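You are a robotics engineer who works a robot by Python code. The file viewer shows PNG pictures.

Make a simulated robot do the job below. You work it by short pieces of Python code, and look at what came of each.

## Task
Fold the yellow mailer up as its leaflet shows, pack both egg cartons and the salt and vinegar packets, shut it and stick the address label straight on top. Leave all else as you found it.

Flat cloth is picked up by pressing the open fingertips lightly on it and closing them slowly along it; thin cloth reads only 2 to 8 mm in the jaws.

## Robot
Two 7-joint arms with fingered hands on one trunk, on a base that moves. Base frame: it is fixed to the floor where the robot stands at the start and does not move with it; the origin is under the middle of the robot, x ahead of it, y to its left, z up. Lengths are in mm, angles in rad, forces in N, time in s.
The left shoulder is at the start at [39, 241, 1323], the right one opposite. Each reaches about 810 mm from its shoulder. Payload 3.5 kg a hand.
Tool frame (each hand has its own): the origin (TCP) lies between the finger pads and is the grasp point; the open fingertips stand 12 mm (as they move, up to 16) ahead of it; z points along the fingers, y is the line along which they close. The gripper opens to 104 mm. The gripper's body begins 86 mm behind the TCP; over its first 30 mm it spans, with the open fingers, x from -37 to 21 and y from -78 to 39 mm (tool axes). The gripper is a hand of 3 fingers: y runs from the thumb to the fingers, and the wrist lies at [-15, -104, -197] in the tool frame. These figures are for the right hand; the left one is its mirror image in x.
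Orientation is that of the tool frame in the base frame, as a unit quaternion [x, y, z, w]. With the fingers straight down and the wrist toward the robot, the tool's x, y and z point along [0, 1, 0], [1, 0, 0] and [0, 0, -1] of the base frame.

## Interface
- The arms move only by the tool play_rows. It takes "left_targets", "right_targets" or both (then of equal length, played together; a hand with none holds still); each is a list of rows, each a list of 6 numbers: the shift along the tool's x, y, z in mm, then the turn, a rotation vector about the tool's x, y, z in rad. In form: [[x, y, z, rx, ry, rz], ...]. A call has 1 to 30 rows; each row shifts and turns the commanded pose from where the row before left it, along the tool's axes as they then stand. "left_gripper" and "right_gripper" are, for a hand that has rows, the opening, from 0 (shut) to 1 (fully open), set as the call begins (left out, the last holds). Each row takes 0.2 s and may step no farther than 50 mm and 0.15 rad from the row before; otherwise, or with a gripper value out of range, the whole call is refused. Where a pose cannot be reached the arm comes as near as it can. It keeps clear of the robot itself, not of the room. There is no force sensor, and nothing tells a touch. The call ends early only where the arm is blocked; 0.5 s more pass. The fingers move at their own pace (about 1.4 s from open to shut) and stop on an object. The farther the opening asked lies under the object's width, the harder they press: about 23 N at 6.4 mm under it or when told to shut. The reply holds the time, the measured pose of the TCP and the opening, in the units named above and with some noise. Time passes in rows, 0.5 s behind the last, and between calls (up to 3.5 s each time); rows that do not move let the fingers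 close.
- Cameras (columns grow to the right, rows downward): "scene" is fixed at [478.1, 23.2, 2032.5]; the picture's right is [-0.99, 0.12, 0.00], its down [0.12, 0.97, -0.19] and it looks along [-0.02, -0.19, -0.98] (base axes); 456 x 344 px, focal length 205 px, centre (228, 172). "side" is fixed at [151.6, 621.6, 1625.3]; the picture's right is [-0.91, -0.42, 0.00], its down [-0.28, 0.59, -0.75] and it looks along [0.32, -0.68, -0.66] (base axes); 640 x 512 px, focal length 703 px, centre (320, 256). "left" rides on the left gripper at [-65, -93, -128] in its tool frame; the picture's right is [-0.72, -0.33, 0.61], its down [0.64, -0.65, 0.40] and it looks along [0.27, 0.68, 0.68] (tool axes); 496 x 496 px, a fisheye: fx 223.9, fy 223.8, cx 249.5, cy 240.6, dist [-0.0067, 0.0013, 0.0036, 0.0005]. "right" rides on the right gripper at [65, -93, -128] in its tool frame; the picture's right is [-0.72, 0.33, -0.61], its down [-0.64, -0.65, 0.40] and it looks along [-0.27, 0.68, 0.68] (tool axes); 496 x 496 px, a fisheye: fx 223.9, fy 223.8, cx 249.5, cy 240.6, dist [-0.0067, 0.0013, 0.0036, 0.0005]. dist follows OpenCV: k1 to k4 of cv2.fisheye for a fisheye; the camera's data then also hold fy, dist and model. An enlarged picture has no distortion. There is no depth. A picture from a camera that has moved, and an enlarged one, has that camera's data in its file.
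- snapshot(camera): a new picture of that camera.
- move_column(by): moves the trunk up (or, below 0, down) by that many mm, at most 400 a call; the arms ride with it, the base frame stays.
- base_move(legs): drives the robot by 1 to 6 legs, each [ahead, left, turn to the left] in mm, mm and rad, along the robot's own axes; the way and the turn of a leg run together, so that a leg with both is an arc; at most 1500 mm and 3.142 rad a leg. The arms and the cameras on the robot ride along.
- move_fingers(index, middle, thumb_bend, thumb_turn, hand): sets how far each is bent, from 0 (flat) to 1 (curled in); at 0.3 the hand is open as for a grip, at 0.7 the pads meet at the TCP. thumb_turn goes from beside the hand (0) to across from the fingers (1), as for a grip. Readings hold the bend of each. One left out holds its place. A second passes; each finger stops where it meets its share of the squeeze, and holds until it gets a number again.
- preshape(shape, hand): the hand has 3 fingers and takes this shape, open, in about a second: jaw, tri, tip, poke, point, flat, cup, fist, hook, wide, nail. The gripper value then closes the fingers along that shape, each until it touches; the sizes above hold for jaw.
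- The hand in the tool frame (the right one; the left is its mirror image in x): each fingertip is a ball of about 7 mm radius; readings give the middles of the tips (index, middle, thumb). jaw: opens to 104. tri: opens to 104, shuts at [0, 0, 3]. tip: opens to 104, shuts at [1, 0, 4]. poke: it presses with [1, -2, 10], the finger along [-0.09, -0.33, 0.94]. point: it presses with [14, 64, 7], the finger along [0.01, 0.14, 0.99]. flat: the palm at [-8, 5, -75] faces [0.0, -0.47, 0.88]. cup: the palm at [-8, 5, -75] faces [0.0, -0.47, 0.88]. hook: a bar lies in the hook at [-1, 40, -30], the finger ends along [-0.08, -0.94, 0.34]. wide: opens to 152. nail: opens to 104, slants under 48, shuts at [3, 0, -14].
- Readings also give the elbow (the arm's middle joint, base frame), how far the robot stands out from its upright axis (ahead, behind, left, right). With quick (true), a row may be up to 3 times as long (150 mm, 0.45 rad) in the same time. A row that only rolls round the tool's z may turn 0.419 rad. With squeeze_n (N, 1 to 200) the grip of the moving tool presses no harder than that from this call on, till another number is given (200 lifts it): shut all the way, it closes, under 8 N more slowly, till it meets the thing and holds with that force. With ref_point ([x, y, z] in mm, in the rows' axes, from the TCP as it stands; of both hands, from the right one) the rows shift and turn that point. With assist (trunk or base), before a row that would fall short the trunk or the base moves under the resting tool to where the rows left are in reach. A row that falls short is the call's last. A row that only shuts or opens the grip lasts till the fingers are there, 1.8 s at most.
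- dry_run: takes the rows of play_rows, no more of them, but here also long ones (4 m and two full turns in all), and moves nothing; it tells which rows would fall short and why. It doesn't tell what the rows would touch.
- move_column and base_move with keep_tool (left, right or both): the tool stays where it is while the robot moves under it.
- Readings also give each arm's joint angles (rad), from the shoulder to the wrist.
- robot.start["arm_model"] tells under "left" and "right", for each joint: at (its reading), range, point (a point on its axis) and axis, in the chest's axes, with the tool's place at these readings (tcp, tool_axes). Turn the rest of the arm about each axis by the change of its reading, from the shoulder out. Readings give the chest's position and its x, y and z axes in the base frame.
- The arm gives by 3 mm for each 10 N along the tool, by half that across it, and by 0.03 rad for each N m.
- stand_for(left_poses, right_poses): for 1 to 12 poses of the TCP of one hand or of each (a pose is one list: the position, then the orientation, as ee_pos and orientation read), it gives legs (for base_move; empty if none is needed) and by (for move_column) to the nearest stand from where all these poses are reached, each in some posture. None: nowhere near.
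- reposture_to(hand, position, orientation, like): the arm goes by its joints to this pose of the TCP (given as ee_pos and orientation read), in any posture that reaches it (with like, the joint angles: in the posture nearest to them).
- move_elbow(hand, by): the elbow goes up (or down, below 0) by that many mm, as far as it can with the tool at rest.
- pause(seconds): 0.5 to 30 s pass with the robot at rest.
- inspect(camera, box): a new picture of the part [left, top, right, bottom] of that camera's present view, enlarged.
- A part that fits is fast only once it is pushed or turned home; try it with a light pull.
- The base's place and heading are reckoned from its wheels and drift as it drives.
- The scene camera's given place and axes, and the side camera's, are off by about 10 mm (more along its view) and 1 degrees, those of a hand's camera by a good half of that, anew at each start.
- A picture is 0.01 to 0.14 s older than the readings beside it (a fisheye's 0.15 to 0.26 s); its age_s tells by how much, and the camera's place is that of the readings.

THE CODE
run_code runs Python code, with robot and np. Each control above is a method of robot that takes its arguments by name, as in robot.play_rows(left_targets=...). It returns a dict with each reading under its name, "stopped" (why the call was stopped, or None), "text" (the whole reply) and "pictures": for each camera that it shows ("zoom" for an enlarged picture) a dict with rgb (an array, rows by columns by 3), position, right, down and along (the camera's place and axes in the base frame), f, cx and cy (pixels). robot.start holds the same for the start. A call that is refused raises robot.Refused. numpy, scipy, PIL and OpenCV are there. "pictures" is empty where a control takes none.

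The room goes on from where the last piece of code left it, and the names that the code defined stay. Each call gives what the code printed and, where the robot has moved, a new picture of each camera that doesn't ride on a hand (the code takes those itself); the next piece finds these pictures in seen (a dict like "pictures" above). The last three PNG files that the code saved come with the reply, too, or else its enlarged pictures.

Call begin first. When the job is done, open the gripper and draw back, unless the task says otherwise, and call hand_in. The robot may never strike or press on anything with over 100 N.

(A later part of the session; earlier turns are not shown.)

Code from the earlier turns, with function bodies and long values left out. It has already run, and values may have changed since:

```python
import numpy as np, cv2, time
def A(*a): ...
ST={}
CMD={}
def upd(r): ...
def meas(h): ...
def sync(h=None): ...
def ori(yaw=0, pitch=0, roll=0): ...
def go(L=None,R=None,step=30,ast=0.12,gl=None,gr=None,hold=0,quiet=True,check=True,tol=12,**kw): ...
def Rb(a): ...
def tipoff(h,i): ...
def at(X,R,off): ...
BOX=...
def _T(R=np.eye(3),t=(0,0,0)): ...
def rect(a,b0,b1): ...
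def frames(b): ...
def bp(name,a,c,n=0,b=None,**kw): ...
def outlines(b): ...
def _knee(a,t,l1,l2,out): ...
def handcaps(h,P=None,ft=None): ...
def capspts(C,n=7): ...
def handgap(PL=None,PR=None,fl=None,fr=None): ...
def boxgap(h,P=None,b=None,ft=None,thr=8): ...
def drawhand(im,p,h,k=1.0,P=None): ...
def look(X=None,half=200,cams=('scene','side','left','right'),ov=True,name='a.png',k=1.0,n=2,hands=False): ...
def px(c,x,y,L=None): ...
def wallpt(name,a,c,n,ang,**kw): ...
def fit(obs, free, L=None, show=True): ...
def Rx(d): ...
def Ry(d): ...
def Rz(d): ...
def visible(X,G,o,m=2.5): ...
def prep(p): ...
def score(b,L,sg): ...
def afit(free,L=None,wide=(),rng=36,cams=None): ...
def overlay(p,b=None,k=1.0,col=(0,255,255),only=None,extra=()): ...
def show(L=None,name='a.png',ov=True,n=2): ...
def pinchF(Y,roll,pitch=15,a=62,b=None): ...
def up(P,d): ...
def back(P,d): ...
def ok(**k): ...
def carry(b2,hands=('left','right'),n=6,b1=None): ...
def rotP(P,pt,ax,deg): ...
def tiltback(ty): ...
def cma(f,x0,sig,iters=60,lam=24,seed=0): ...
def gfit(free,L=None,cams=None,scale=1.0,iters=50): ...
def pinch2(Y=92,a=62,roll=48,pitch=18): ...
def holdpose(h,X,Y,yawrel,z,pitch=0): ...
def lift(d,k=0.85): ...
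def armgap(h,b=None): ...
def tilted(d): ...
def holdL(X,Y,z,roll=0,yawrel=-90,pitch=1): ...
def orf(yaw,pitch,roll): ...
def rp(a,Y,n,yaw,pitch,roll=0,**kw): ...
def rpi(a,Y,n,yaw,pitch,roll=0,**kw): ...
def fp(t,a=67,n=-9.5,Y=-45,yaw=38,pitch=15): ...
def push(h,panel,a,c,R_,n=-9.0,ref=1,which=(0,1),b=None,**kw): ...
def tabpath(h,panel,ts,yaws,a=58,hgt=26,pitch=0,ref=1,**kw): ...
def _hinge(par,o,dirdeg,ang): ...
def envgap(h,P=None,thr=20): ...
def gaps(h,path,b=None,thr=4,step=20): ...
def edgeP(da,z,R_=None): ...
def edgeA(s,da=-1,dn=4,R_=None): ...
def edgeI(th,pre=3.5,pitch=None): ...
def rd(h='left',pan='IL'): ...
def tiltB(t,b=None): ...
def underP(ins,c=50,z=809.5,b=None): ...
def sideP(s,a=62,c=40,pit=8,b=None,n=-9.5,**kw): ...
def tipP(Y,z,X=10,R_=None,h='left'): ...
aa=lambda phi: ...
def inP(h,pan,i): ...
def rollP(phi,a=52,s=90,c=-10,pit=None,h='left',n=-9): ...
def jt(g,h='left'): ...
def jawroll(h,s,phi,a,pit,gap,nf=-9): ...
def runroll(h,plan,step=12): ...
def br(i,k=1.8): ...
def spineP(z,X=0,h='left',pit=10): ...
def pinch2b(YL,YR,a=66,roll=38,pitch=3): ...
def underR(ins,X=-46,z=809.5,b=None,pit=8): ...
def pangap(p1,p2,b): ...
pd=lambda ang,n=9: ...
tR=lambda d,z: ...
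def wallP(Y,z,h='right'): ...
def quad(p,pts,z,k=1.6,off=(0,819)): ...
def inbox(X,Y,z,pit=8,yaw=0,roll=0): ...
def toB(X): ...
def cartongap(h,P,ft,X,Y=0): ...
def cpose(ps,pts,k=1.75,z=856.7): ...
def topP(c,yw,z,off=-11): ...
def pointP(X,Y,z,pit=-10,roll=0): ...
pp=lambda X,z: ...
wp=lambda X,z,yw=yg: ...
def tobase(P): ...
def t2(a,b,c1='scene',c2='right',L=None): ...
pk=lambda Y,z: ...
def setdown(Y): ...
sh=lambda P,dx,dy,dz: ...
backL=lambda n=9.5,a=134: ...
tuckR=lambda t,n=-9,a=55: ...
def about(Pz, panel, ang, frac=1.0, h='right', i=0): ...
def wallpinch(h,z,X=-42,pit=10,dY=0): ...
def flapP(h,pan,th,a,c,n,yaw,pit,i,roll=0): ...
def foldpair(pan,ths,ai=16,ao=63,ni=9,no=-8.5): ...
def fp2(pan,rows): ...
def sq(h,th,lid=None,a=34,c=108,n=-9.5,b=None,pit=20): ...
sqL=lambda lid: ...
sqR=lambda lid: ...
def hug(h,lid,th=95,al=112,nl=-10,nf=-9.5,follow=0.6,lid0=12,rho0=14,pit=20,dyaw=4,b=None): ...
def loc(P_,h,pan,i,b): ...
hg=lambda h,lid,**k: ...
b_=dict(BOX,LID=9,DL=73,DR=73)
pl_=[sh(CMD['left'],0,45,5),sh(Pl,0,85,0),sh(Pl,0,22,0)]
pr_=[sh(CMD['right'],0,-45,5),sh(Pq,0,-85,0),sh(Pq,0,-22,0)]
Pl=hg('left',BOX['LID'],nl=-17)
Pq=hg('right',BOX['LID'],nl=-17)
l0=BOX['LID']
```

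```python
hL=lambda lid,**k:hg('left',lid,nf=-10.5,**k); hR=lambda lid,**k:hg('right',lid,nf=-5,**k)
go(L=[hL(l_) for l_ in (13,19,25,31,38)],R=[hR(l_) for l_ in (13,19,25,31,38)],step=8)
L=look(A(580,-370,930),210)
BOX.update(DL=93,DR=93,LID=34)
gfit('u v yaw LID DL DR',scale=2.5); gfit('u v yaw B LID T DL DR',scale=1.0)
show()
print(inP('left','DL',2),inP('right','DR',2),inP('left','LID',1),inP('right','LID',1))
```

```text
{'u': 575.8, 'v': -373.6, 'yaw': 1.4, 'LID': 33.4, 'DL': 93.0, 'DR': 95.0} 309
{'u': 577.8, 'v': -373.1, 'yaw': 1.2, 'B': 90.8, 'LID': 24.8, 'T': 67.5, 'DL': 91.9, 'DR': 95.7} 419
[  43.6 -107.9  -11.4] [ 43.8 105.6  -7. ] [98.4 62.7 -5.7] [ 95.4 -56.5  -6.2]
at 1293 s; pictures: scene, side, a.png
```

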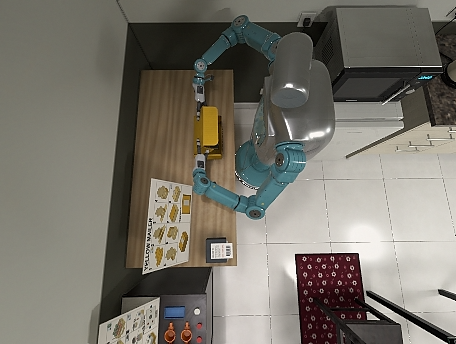

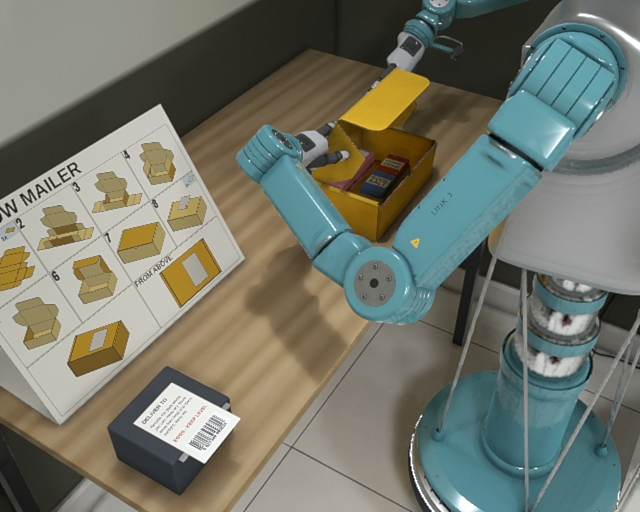

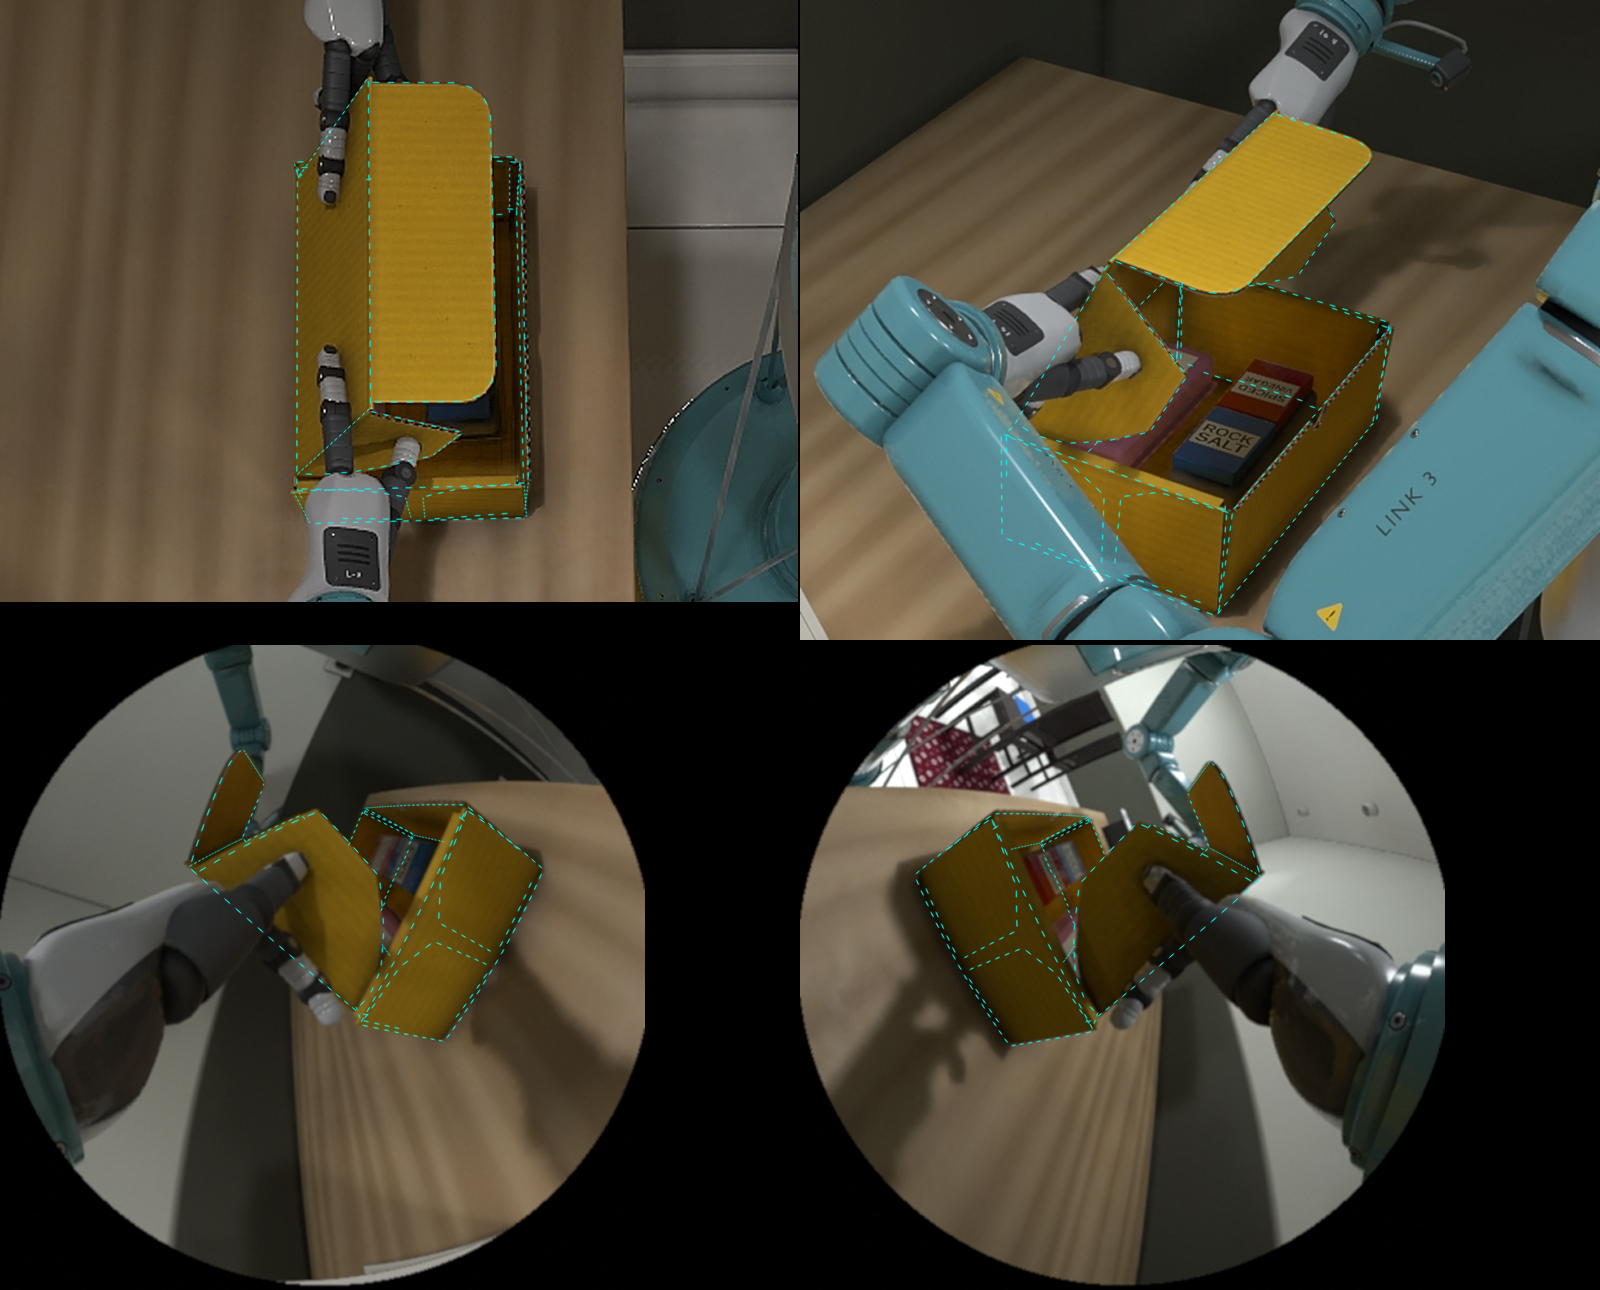

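```python
hL=lambda lid,**k:hg('left',lid,nf=-10,nl=-6,lid0=-1,**k); hR=lambda lid,**k:hg('right',lid,nf=-6.5,nl=-6,lid0=-1,**k)
ls=(30,36,42,47,52)
print(np.round(hL(25)[0]-CMD['left'][0],1),np.round(hR(25)[0]-CMD['right'][0],1),boxgap('left',hL(52),dict(BOX,LID=52),thr=15))
go(L=[hL(l_) for l_ in ls],R=[hR(l_) for l_ in ls],step=8)
L=look(A(570,-370,920),210)
BOX.update(DL=93,DR=93,LID=50)
gfit('u v yaw LID DL DR',scale=2.5); gfit('u v yaw B F LID T DL DR',scale=1.0)
show()
print(inP('left','DL',2),inP('right','DR',2),inP('left','LID',1),inP('right','LID',1))
```

```text
[-0.9 -1.5  3.3] [-3.8 -2.5  2. ] [('LID', 'middle2', -3), ('DL', 'thumb', -2)]
{'u': 570.9, 'v': -373.7, 'yaw': 0.1, 'LID': 50.1, 'DL': 95.5, 'DR': 103.5} 305
{'u': 570.7, 'v': -373.5, 'yaw': 0.2, 'B': 89.7, 'F': 86.3, 'LID': 51.5, 'T': 66.4, 'DL': 94.9, 'DR': 103.6} 308
[  43.5 -109.9  -10. ] [ 43.3 108.  -14.7] [97.5 60.4 -6.7] [ 97.8 -55.9  -3.5]
at 1294 s; pictures: scene, side, a.png
```

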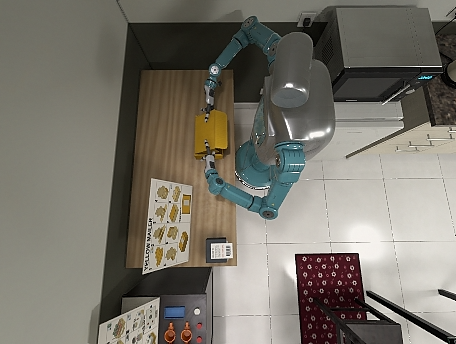

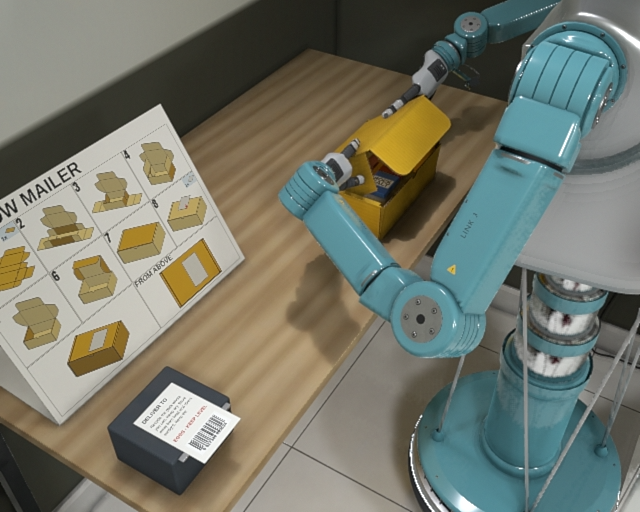

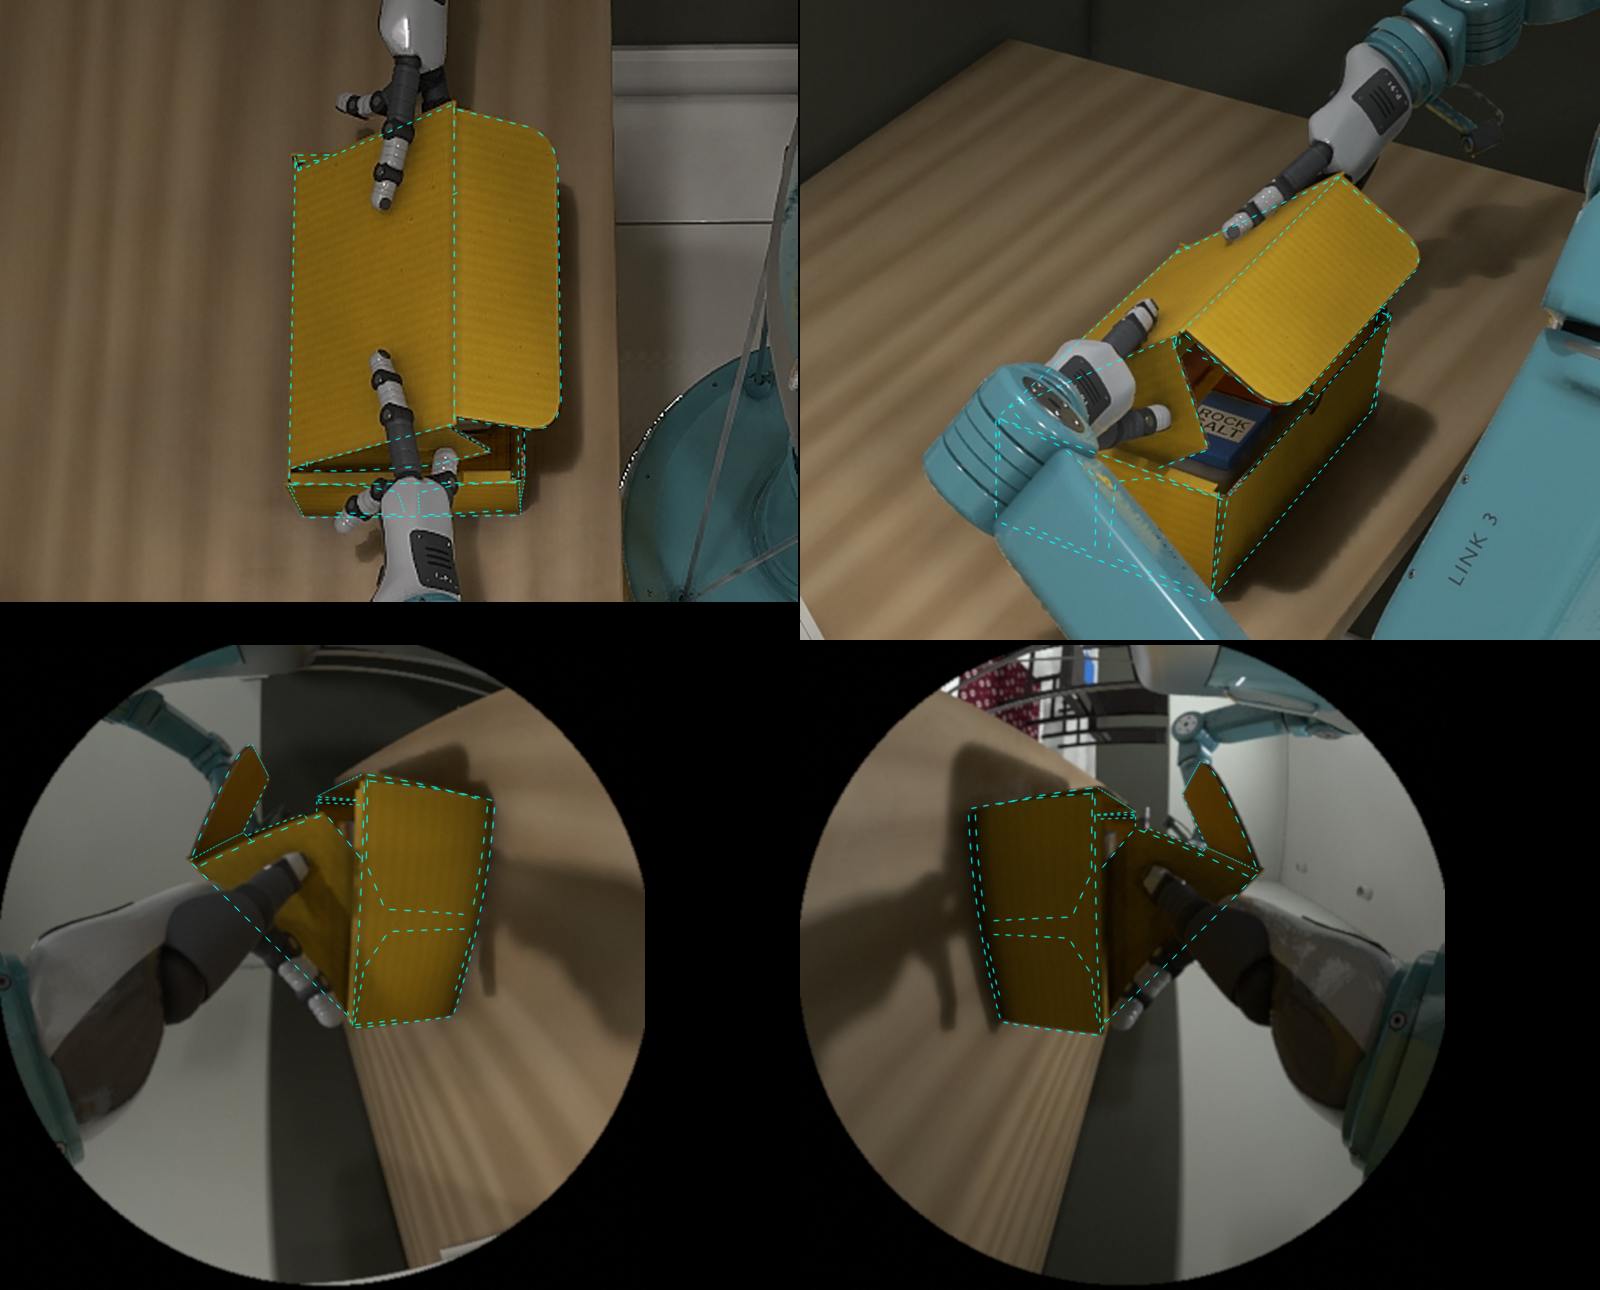

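```python
Rb_=Rz(BOX['yaw'])
def lidP(h,lid,a,Y,rho=-15,pit=15,n=-7.5,dyaw=0,b=None):
    sg=-1 if h=='left' else 1; b=dict(b or BOX); b['LID']=lid
    return at(bp('LID',a,Y,n,b=b),Rz(b['yaw'])@Ry(rho)@ori(sg*(90+dyaw),pit),np.array(ST[h+'_fingertips'])[1])
def tP(lid,t,a=52,Y=-8,n=-9,yaw=68,pit=14,b=None):
    b=dict(b or BOX); b['LID']=lid; b['T']=t
    return at(bp('T',a,Y,n,b=b),ori(b['yaw']+yaw,pit),np.array(ST['right_fingertips'])[1])
for lid in (51.5,66,90):
    Pl=lidP('left',lid,102,84); print(lid,np.round(Pl[0]),boxgap('left',Pl,dict(BOX,LID=lid,DL=88),thr=20),ok(L=Pl))
for lid,t_ in ((51.5,66),(51.5,85),(51.5,104),(65,104)):
    Pq=tP(lid,t_); print(lid,t_,np.round(Pq[0]),boxgap('right',Pq,dict(BOX,LID=lid,T=t_,DR=88),thr=20),ok(R=Pq))
```

```text
51.5 [ 576. -192.  907.] [('LID', 'middle2', -2), ('DL', 'middle2', 9)] ok
66 [ 561. -192.  886.] [('LID', 'middle2', -2), ('DL', 'middle2', 11)] ok
90 [ 549. -192.  845.] [('F', 'thumb', 11), ('FL', 'thumb', 10), ('SL', 'thumb', 7), ('PL', 'thumb', 8), ('IL', 'thumb', 15), ('LID', 'middle2', -2), ('DL', 'middle2', 13)] ok
51.5 66 [ 432. -469.  920.] [('T', 'middle2', 0)] right hand would fall short: row 2 (row 2: joint 4 at its end (1 is at the shoulder); short by 7.0 mm and 0.035 rad; the last pose is in reach with th
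51.5 85 [ 440. -469.  904.] [('T', 'middle2', 0)] ok
51.5 104 [ 452. -469.  892.] [('T', 'middle2', 0)] ok
65 104 [ 444. -469.  856.] [('F', 'middle2', 8), ('T', 'middle2', 0)] ok
at 1294 s; pictures: scene, side
```

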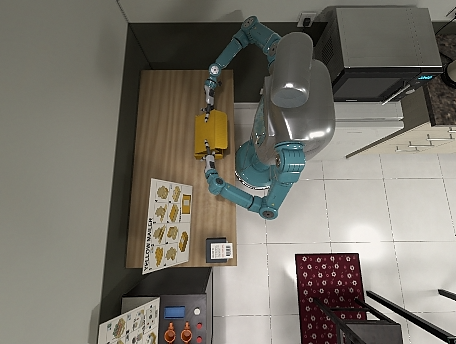

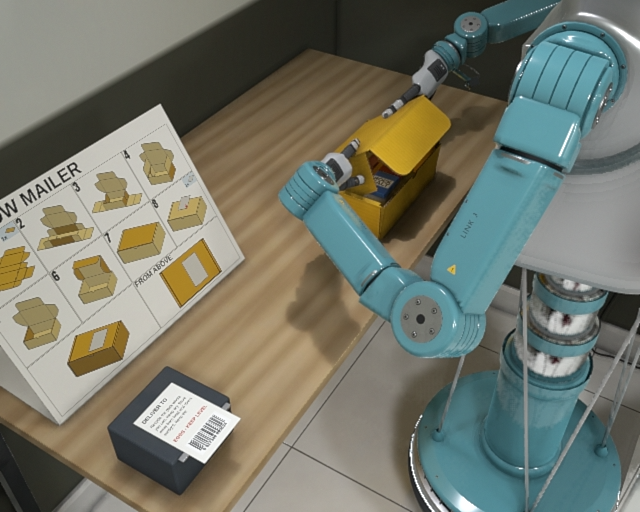

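```python
go(L=sh(CMD['left'],0,22,0),R=sh(CMD['right'],0,-22,0),step=8)
go(L=lidP('left',51.5,100,82,rho=-22,pit=16,n=-6.5),step=8,ast=.08)
go(R=[sh(CMD['right'],8,-15,12),sh(CMD['right'],8,-70,25)],step=12)
upd(robot.move_column(by=80,keep_tool='both'))
print(np.round(meas('left')[0]-CMD['left'][0],1))
keep_=CMD['left']; sync('left'); sync('right'); go(L=keep_)
L=look(A(570,-370,920),210)
BOX.update(DL=88,DR=88)
gfit('u v yaw LID DL DR',scale=2.0); gfit('u v yaw B F LID T DL DR',scale=1.0)
show()
print(inP('left','LID',1))
```

```text
[-0.1  2.8  0.9]
{'u': 570.5, 'v': -374.6, 'yaw': 0.2, 'LID': 50.1, 'DL': 101.3, 'DR': 101.6} 344
{'u': 571.0, 'v': -374.3, 'yaw': 0.1, 'B': 89.7, 'F': 85.7, 'LID': 50.3, 'T': 64.0, 'DL': 92.0, 'DR': 104.6} 349
[99.1 82.1 -6.9]
at 1301 s; pictures: scene, side, a.png
```

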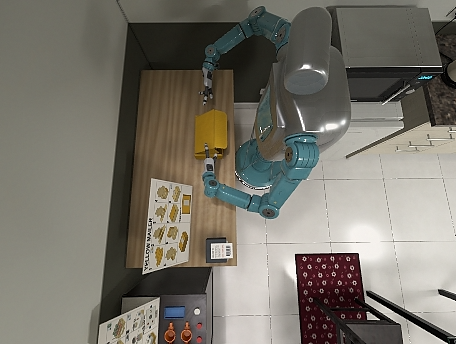

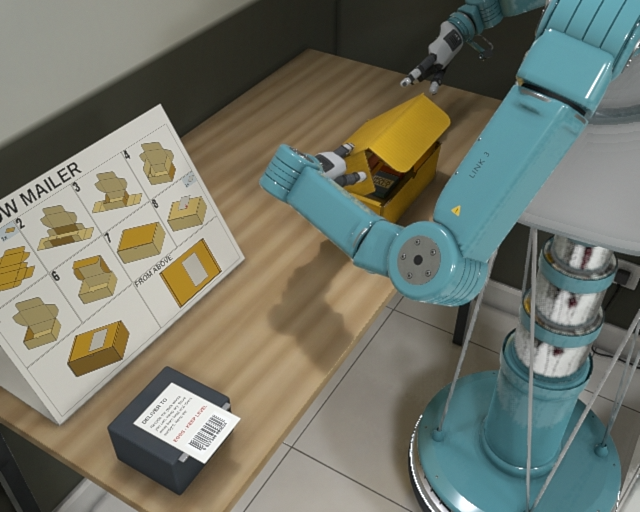

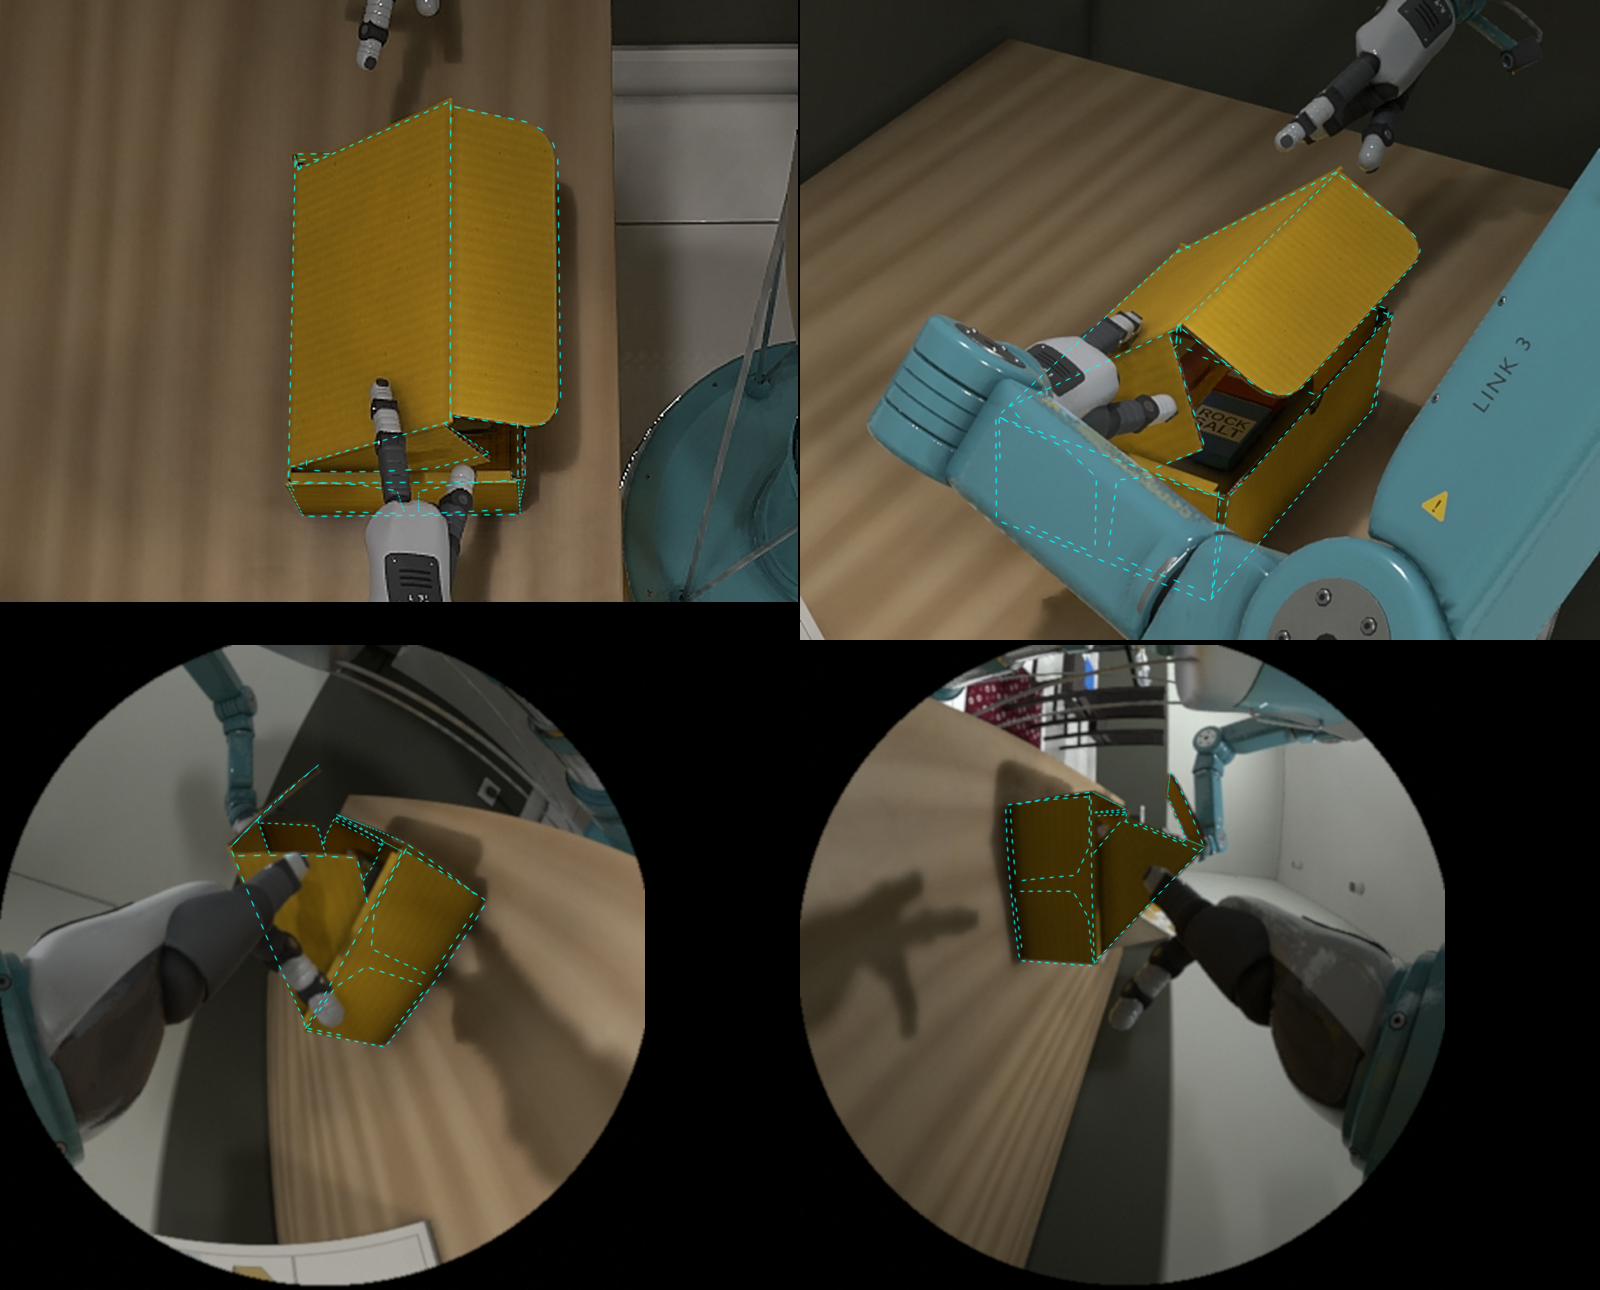

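```python
BOX.update(DL=90,DR=90,T=65); Rb_=Rz(BOX['yaw']); l0=BOX['LID']
pr_=[(sh(CMD['right'],-50,-30,15)[0],Rz(BOX['yaw'])@Ry(-20)@ori(85,16)),tP(l0,65,Y=-125,n=-28,yaw=76),tP(l0,65,Y=-8,n=-26,yaw=70),tP(l0,65,Y=-8,n=-13,yaw=70)]
print(gaps('right',pr_,BOX,thr=20),ok(R=pr_))
go(R=pr_,step=22)
print(inP('right','T',1))
L=look(A(550,-370,920),210,hands=True)
```

```text
{('T', 'middle2'): 4} ok
[ 51.   -7.4 -14.4]
at 1305 s; pictures: scene, side, a.png
```

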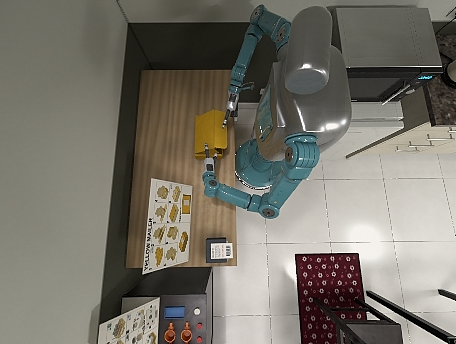

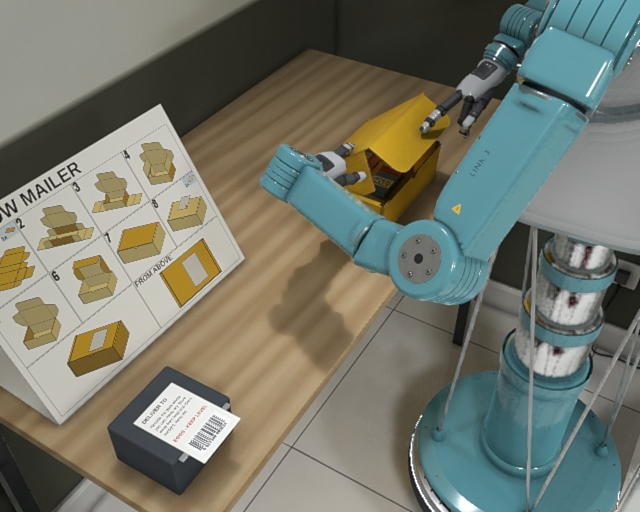

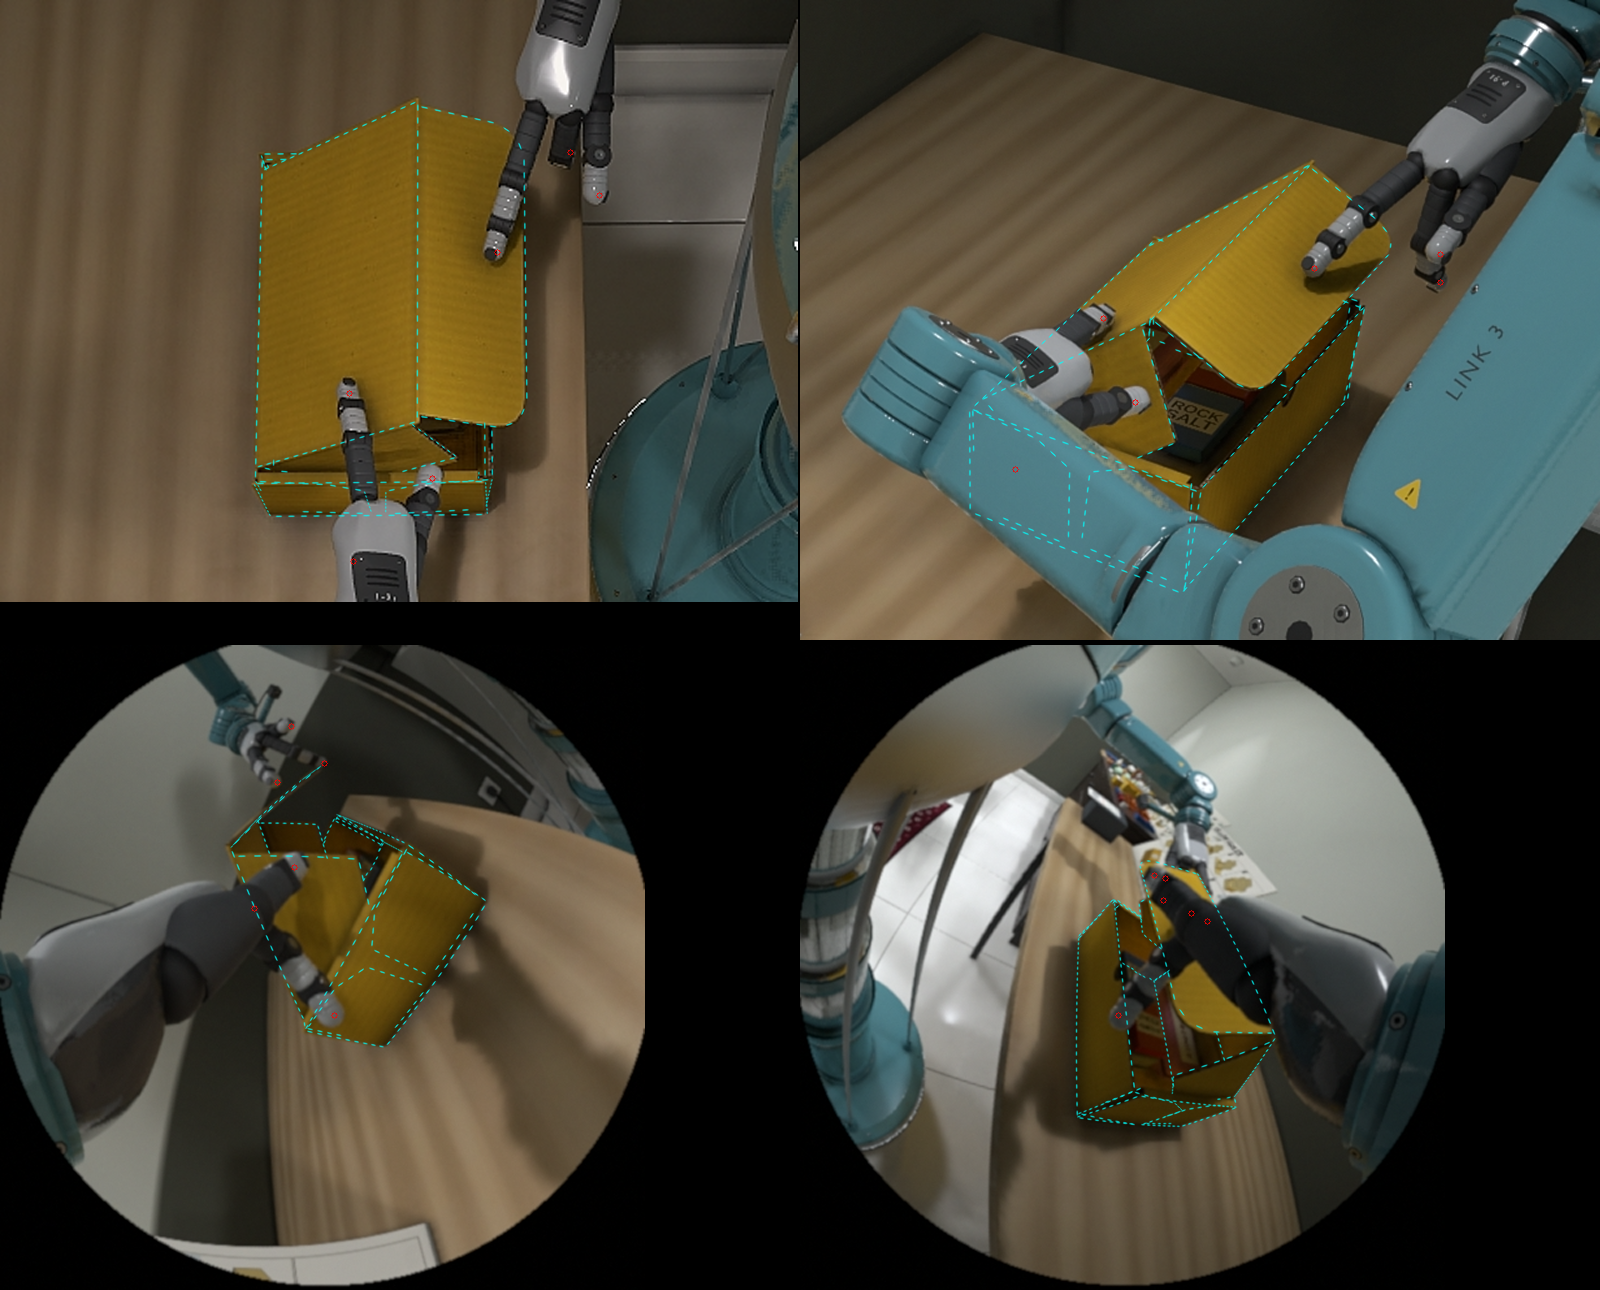

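```python
go(R=[tP(l0,t_,n=-7.5,yaw=70,a=53) for t_ in (66,74,82,90,96,101)],step=8)
L=look(A(550,-370,920),210)
BOX.update(T=97)
gfit('u v yaw LID T',scale=2.0); gfit('u v yaw B F LID T',scale=1.0)
show()
print(inP('right','T',1),inP('left','LID',1),'tip',toB(bp('T',78,0,-1.5)).round(1),'F top inner',toB(bp('F',83.5,0,1.5)).round(1))
```

```text
{'u': 570.9, 'v': -375.1, 'yaw': 0.1, 'LID': 51.2, 'T': 97.4} 389
{'u': 570.6, 'v': -374.7, 'yaw': 0.3, 'B': 89.7, 'F': 86.4, 'LID': 51.1, 'T': 97.4} 392
[49.9 -5.3 -9. ] [99.3 82.9 -6.2] tip [-82.3  -0.  114.8] F top inner [-82.7  -0.   83.4]
at 1307 s; pictures: scene, side, a.png
```

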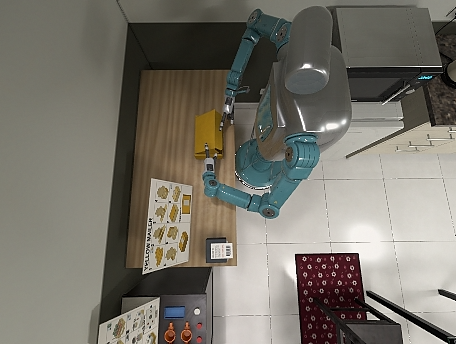

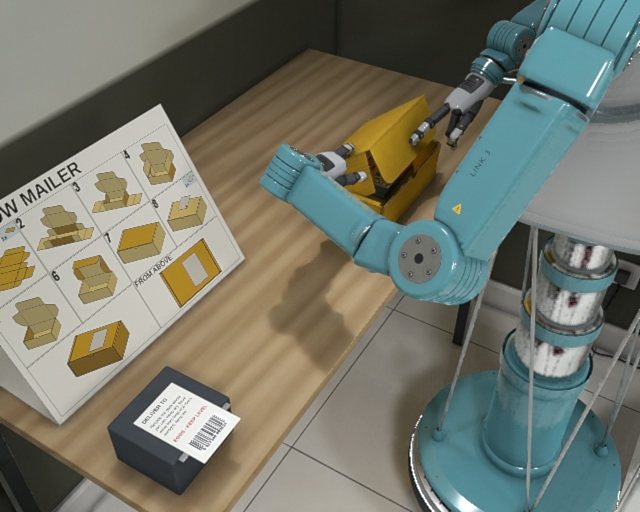

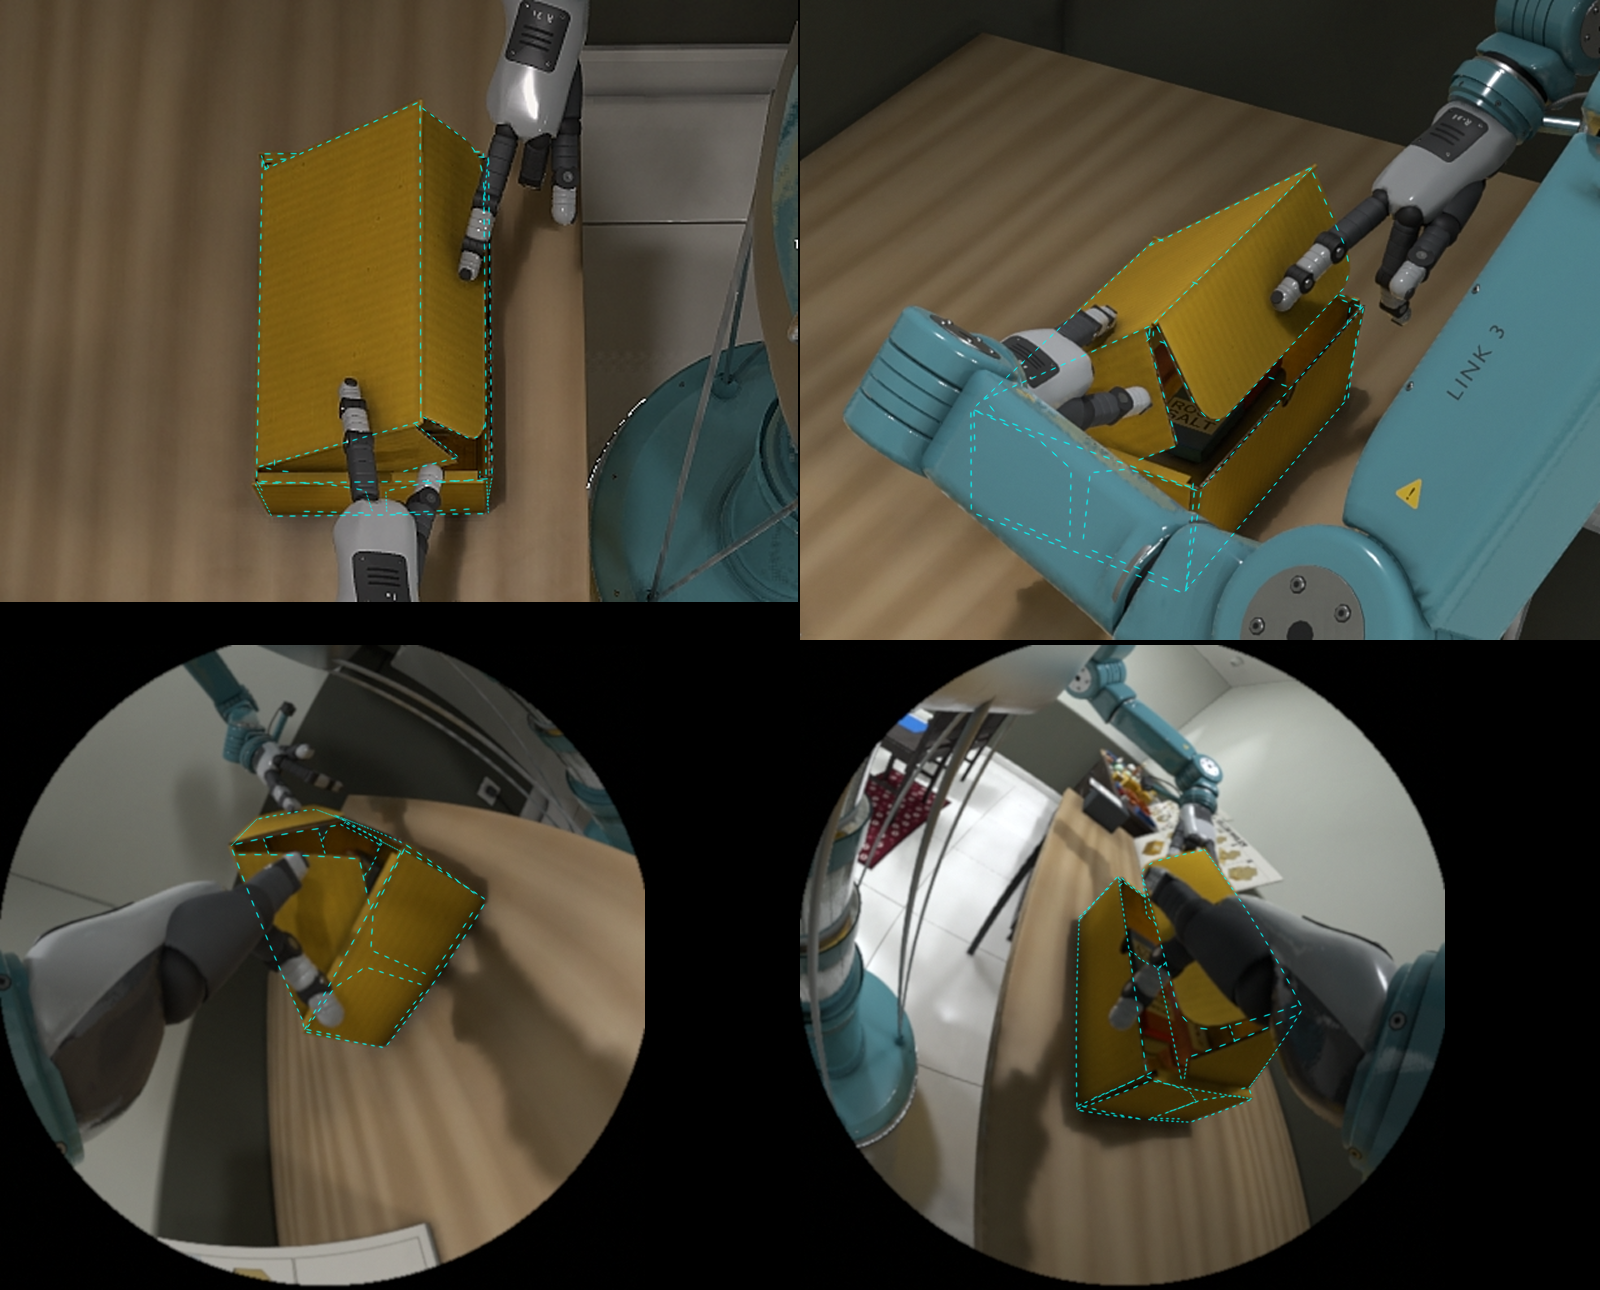

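```python
lL=lambda lid:lidP('left',lid,100,82,rho=-22+(lid-51)*.4,pit=16,n=-6.5)
go(L=[lL(52),lL(55),lL(58)],R=[tP(51.5,104,n=-7.5,yaw=70,a=52),tP(54.5,106,n=-7.5,yaw=70,a=52),tP(57.5,107,n=-7.5,yaw=70,a=52)],step=6)
L=look(A(520,-370,900),150)
BOX.update(T=103,LID=58)
gfit('u v yaw LID T',scale=2.0); gfit('u v yaw B F LID T',scale=1.0)
show()
print(inP('right','T',1),inP('left','LID',1),'tip',toB(bp('T',78,0,-1.5)).round(1),'F top inner',toB(bp('F',83.5,0,1.5)).round(1))
```

```text
{'u': 575.0, 'v': -373.6, 'yaw': 0.1, 'LID': 58.7, 'T': 102.7} 376
{'u': 574.5, 'v': -373.6, 'yaw': -0.0, 'B': 90.1, 'F': 87.3, 'LID': 58.0, 'T': 102.7} 385
[49.1 -5.9 -8.9] [104.   78.8  -6. ] tip [-79.    0.   91.2] F top inner [-81.4   0.   83.5]
at 1309 s; pictures: scene, side, a.png
```

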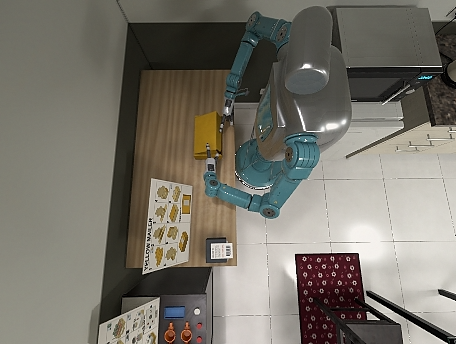

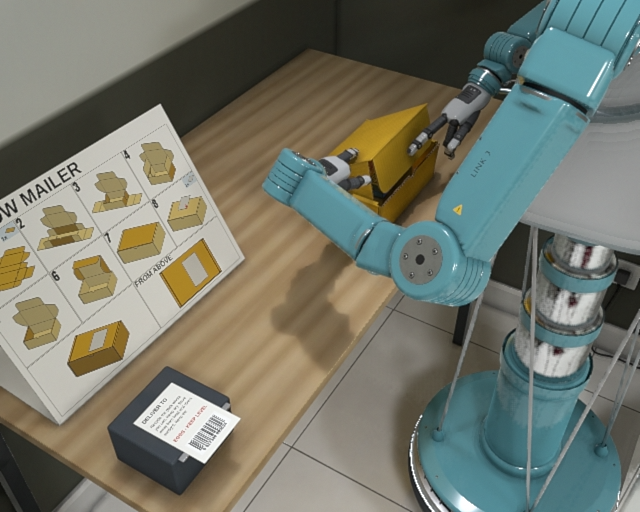

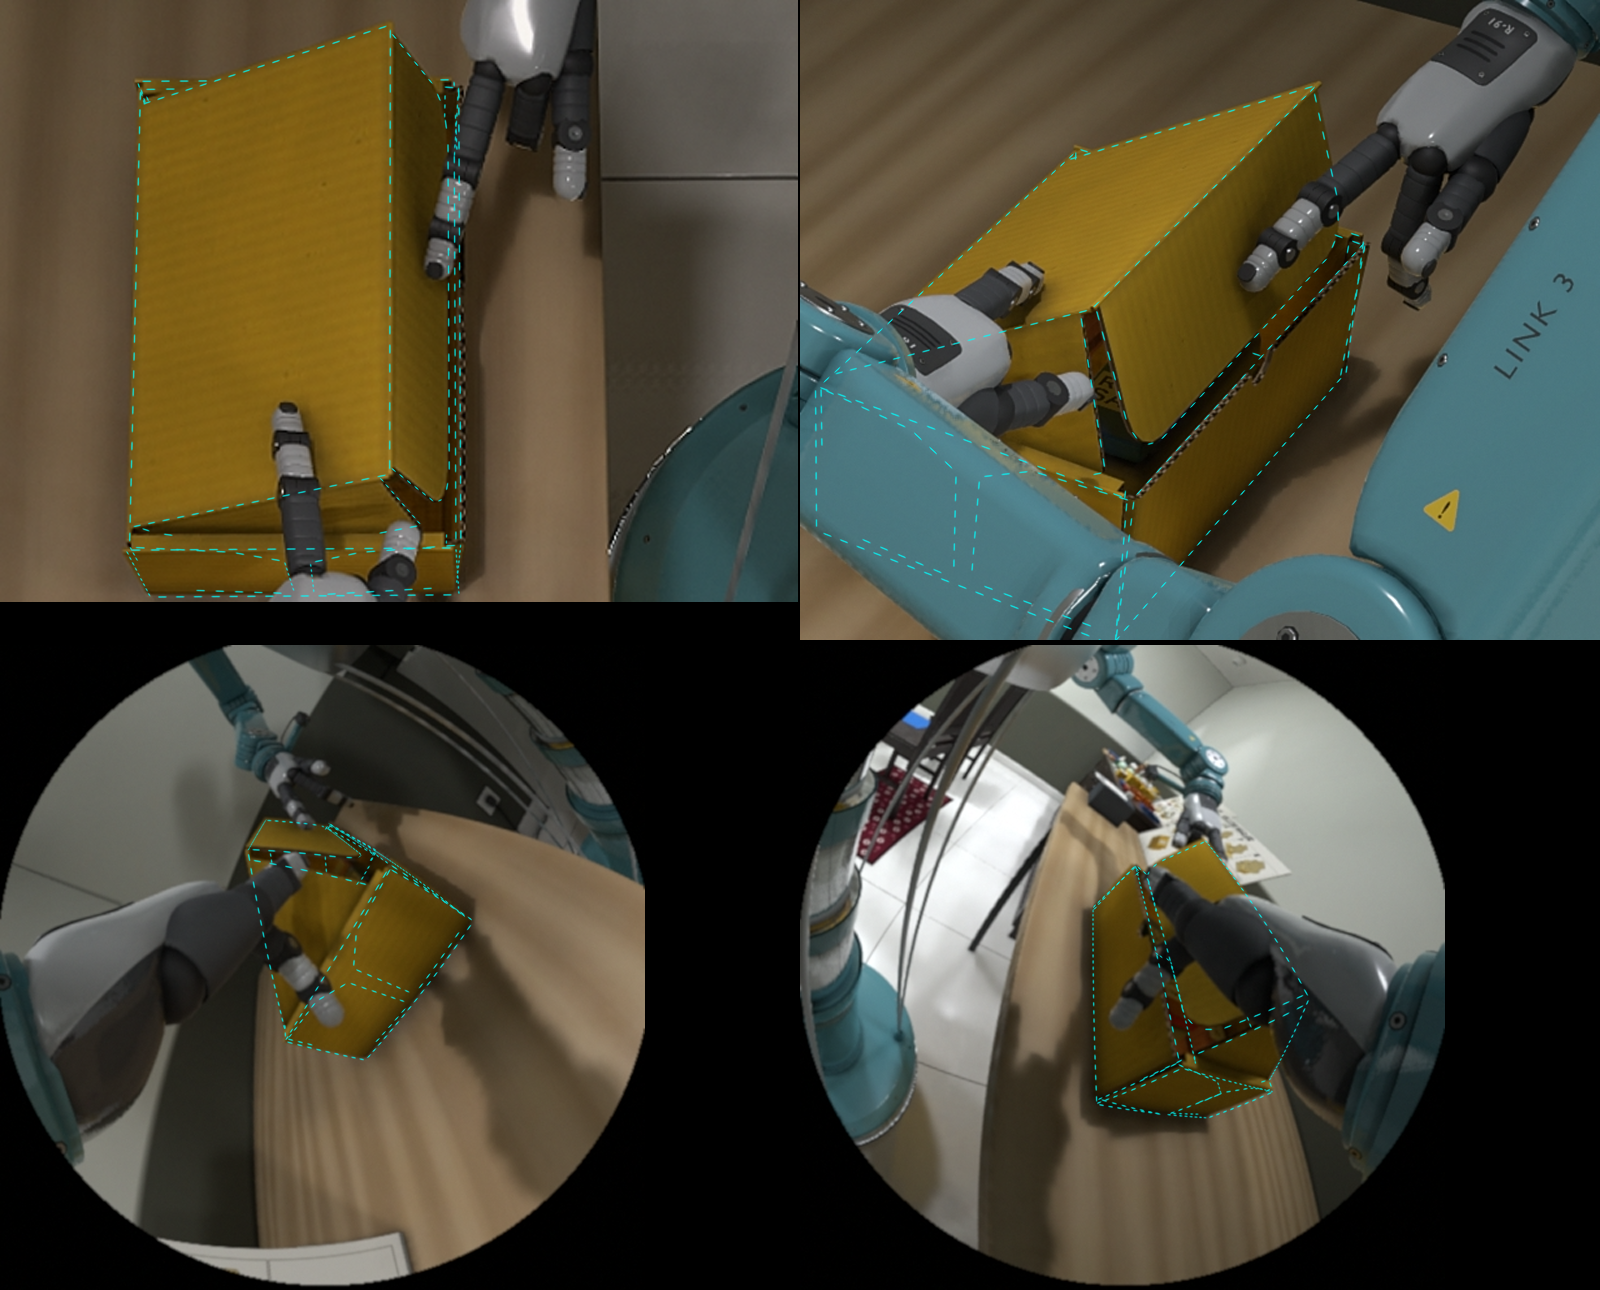

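```python
Rb_=Rz(BOX['yaw'])
pl_=[about(CMD['left'],'LID',a_,0,'left',1) for a_ in (2,4,6,7.5)]
pr_=[sh(about(CMD['right'],'LID',a_,0,'right',1),1.5,0,0) for a_ in (2,4,6,7.5)]
go(L=pl_,R=pr_,step=6)
print(np.round(meas('right')[0]-CMD['right'][0],1),np.round(meas('left')[0]-CMD['left'][0],1))
L=look(A(520,-370,900),150)
BOX.update(T=103,LID=65)
gfit('u v yaw LID T',scale=2.0); gfit('u v yaw B F LID T',scale=1.0)
show()
print(inP('right','T',1),inP('left','LID',1),'tip',toB(bp('T',78,0,-1.5)).round(1),'F top inner',toB(bp('F',83.5,0,1.5)).round(1))
```

```text
[ 1.4  1.1 -0.4] [-1.1 -1.7 -0.7]
{'u': 580.5, 'v': -374.1, 'yaw': 1.3, 'LID': 66.1, 'T': 102.6} 342
{'u': 579.4, 'v': -373.9, 'yaw': 1.5, 'B': 88.9, 'F': 92.1, 'LID': 67.4, 'T': 100.8} 355
[ 50.4  -5.8 -10.6] [106.9  79.8  -5.1] tip [-79.3  -0.   69.2] F top inner [-74.4  -0.   83.4]
at 1310 s; pictures: scene, side, a.png
```

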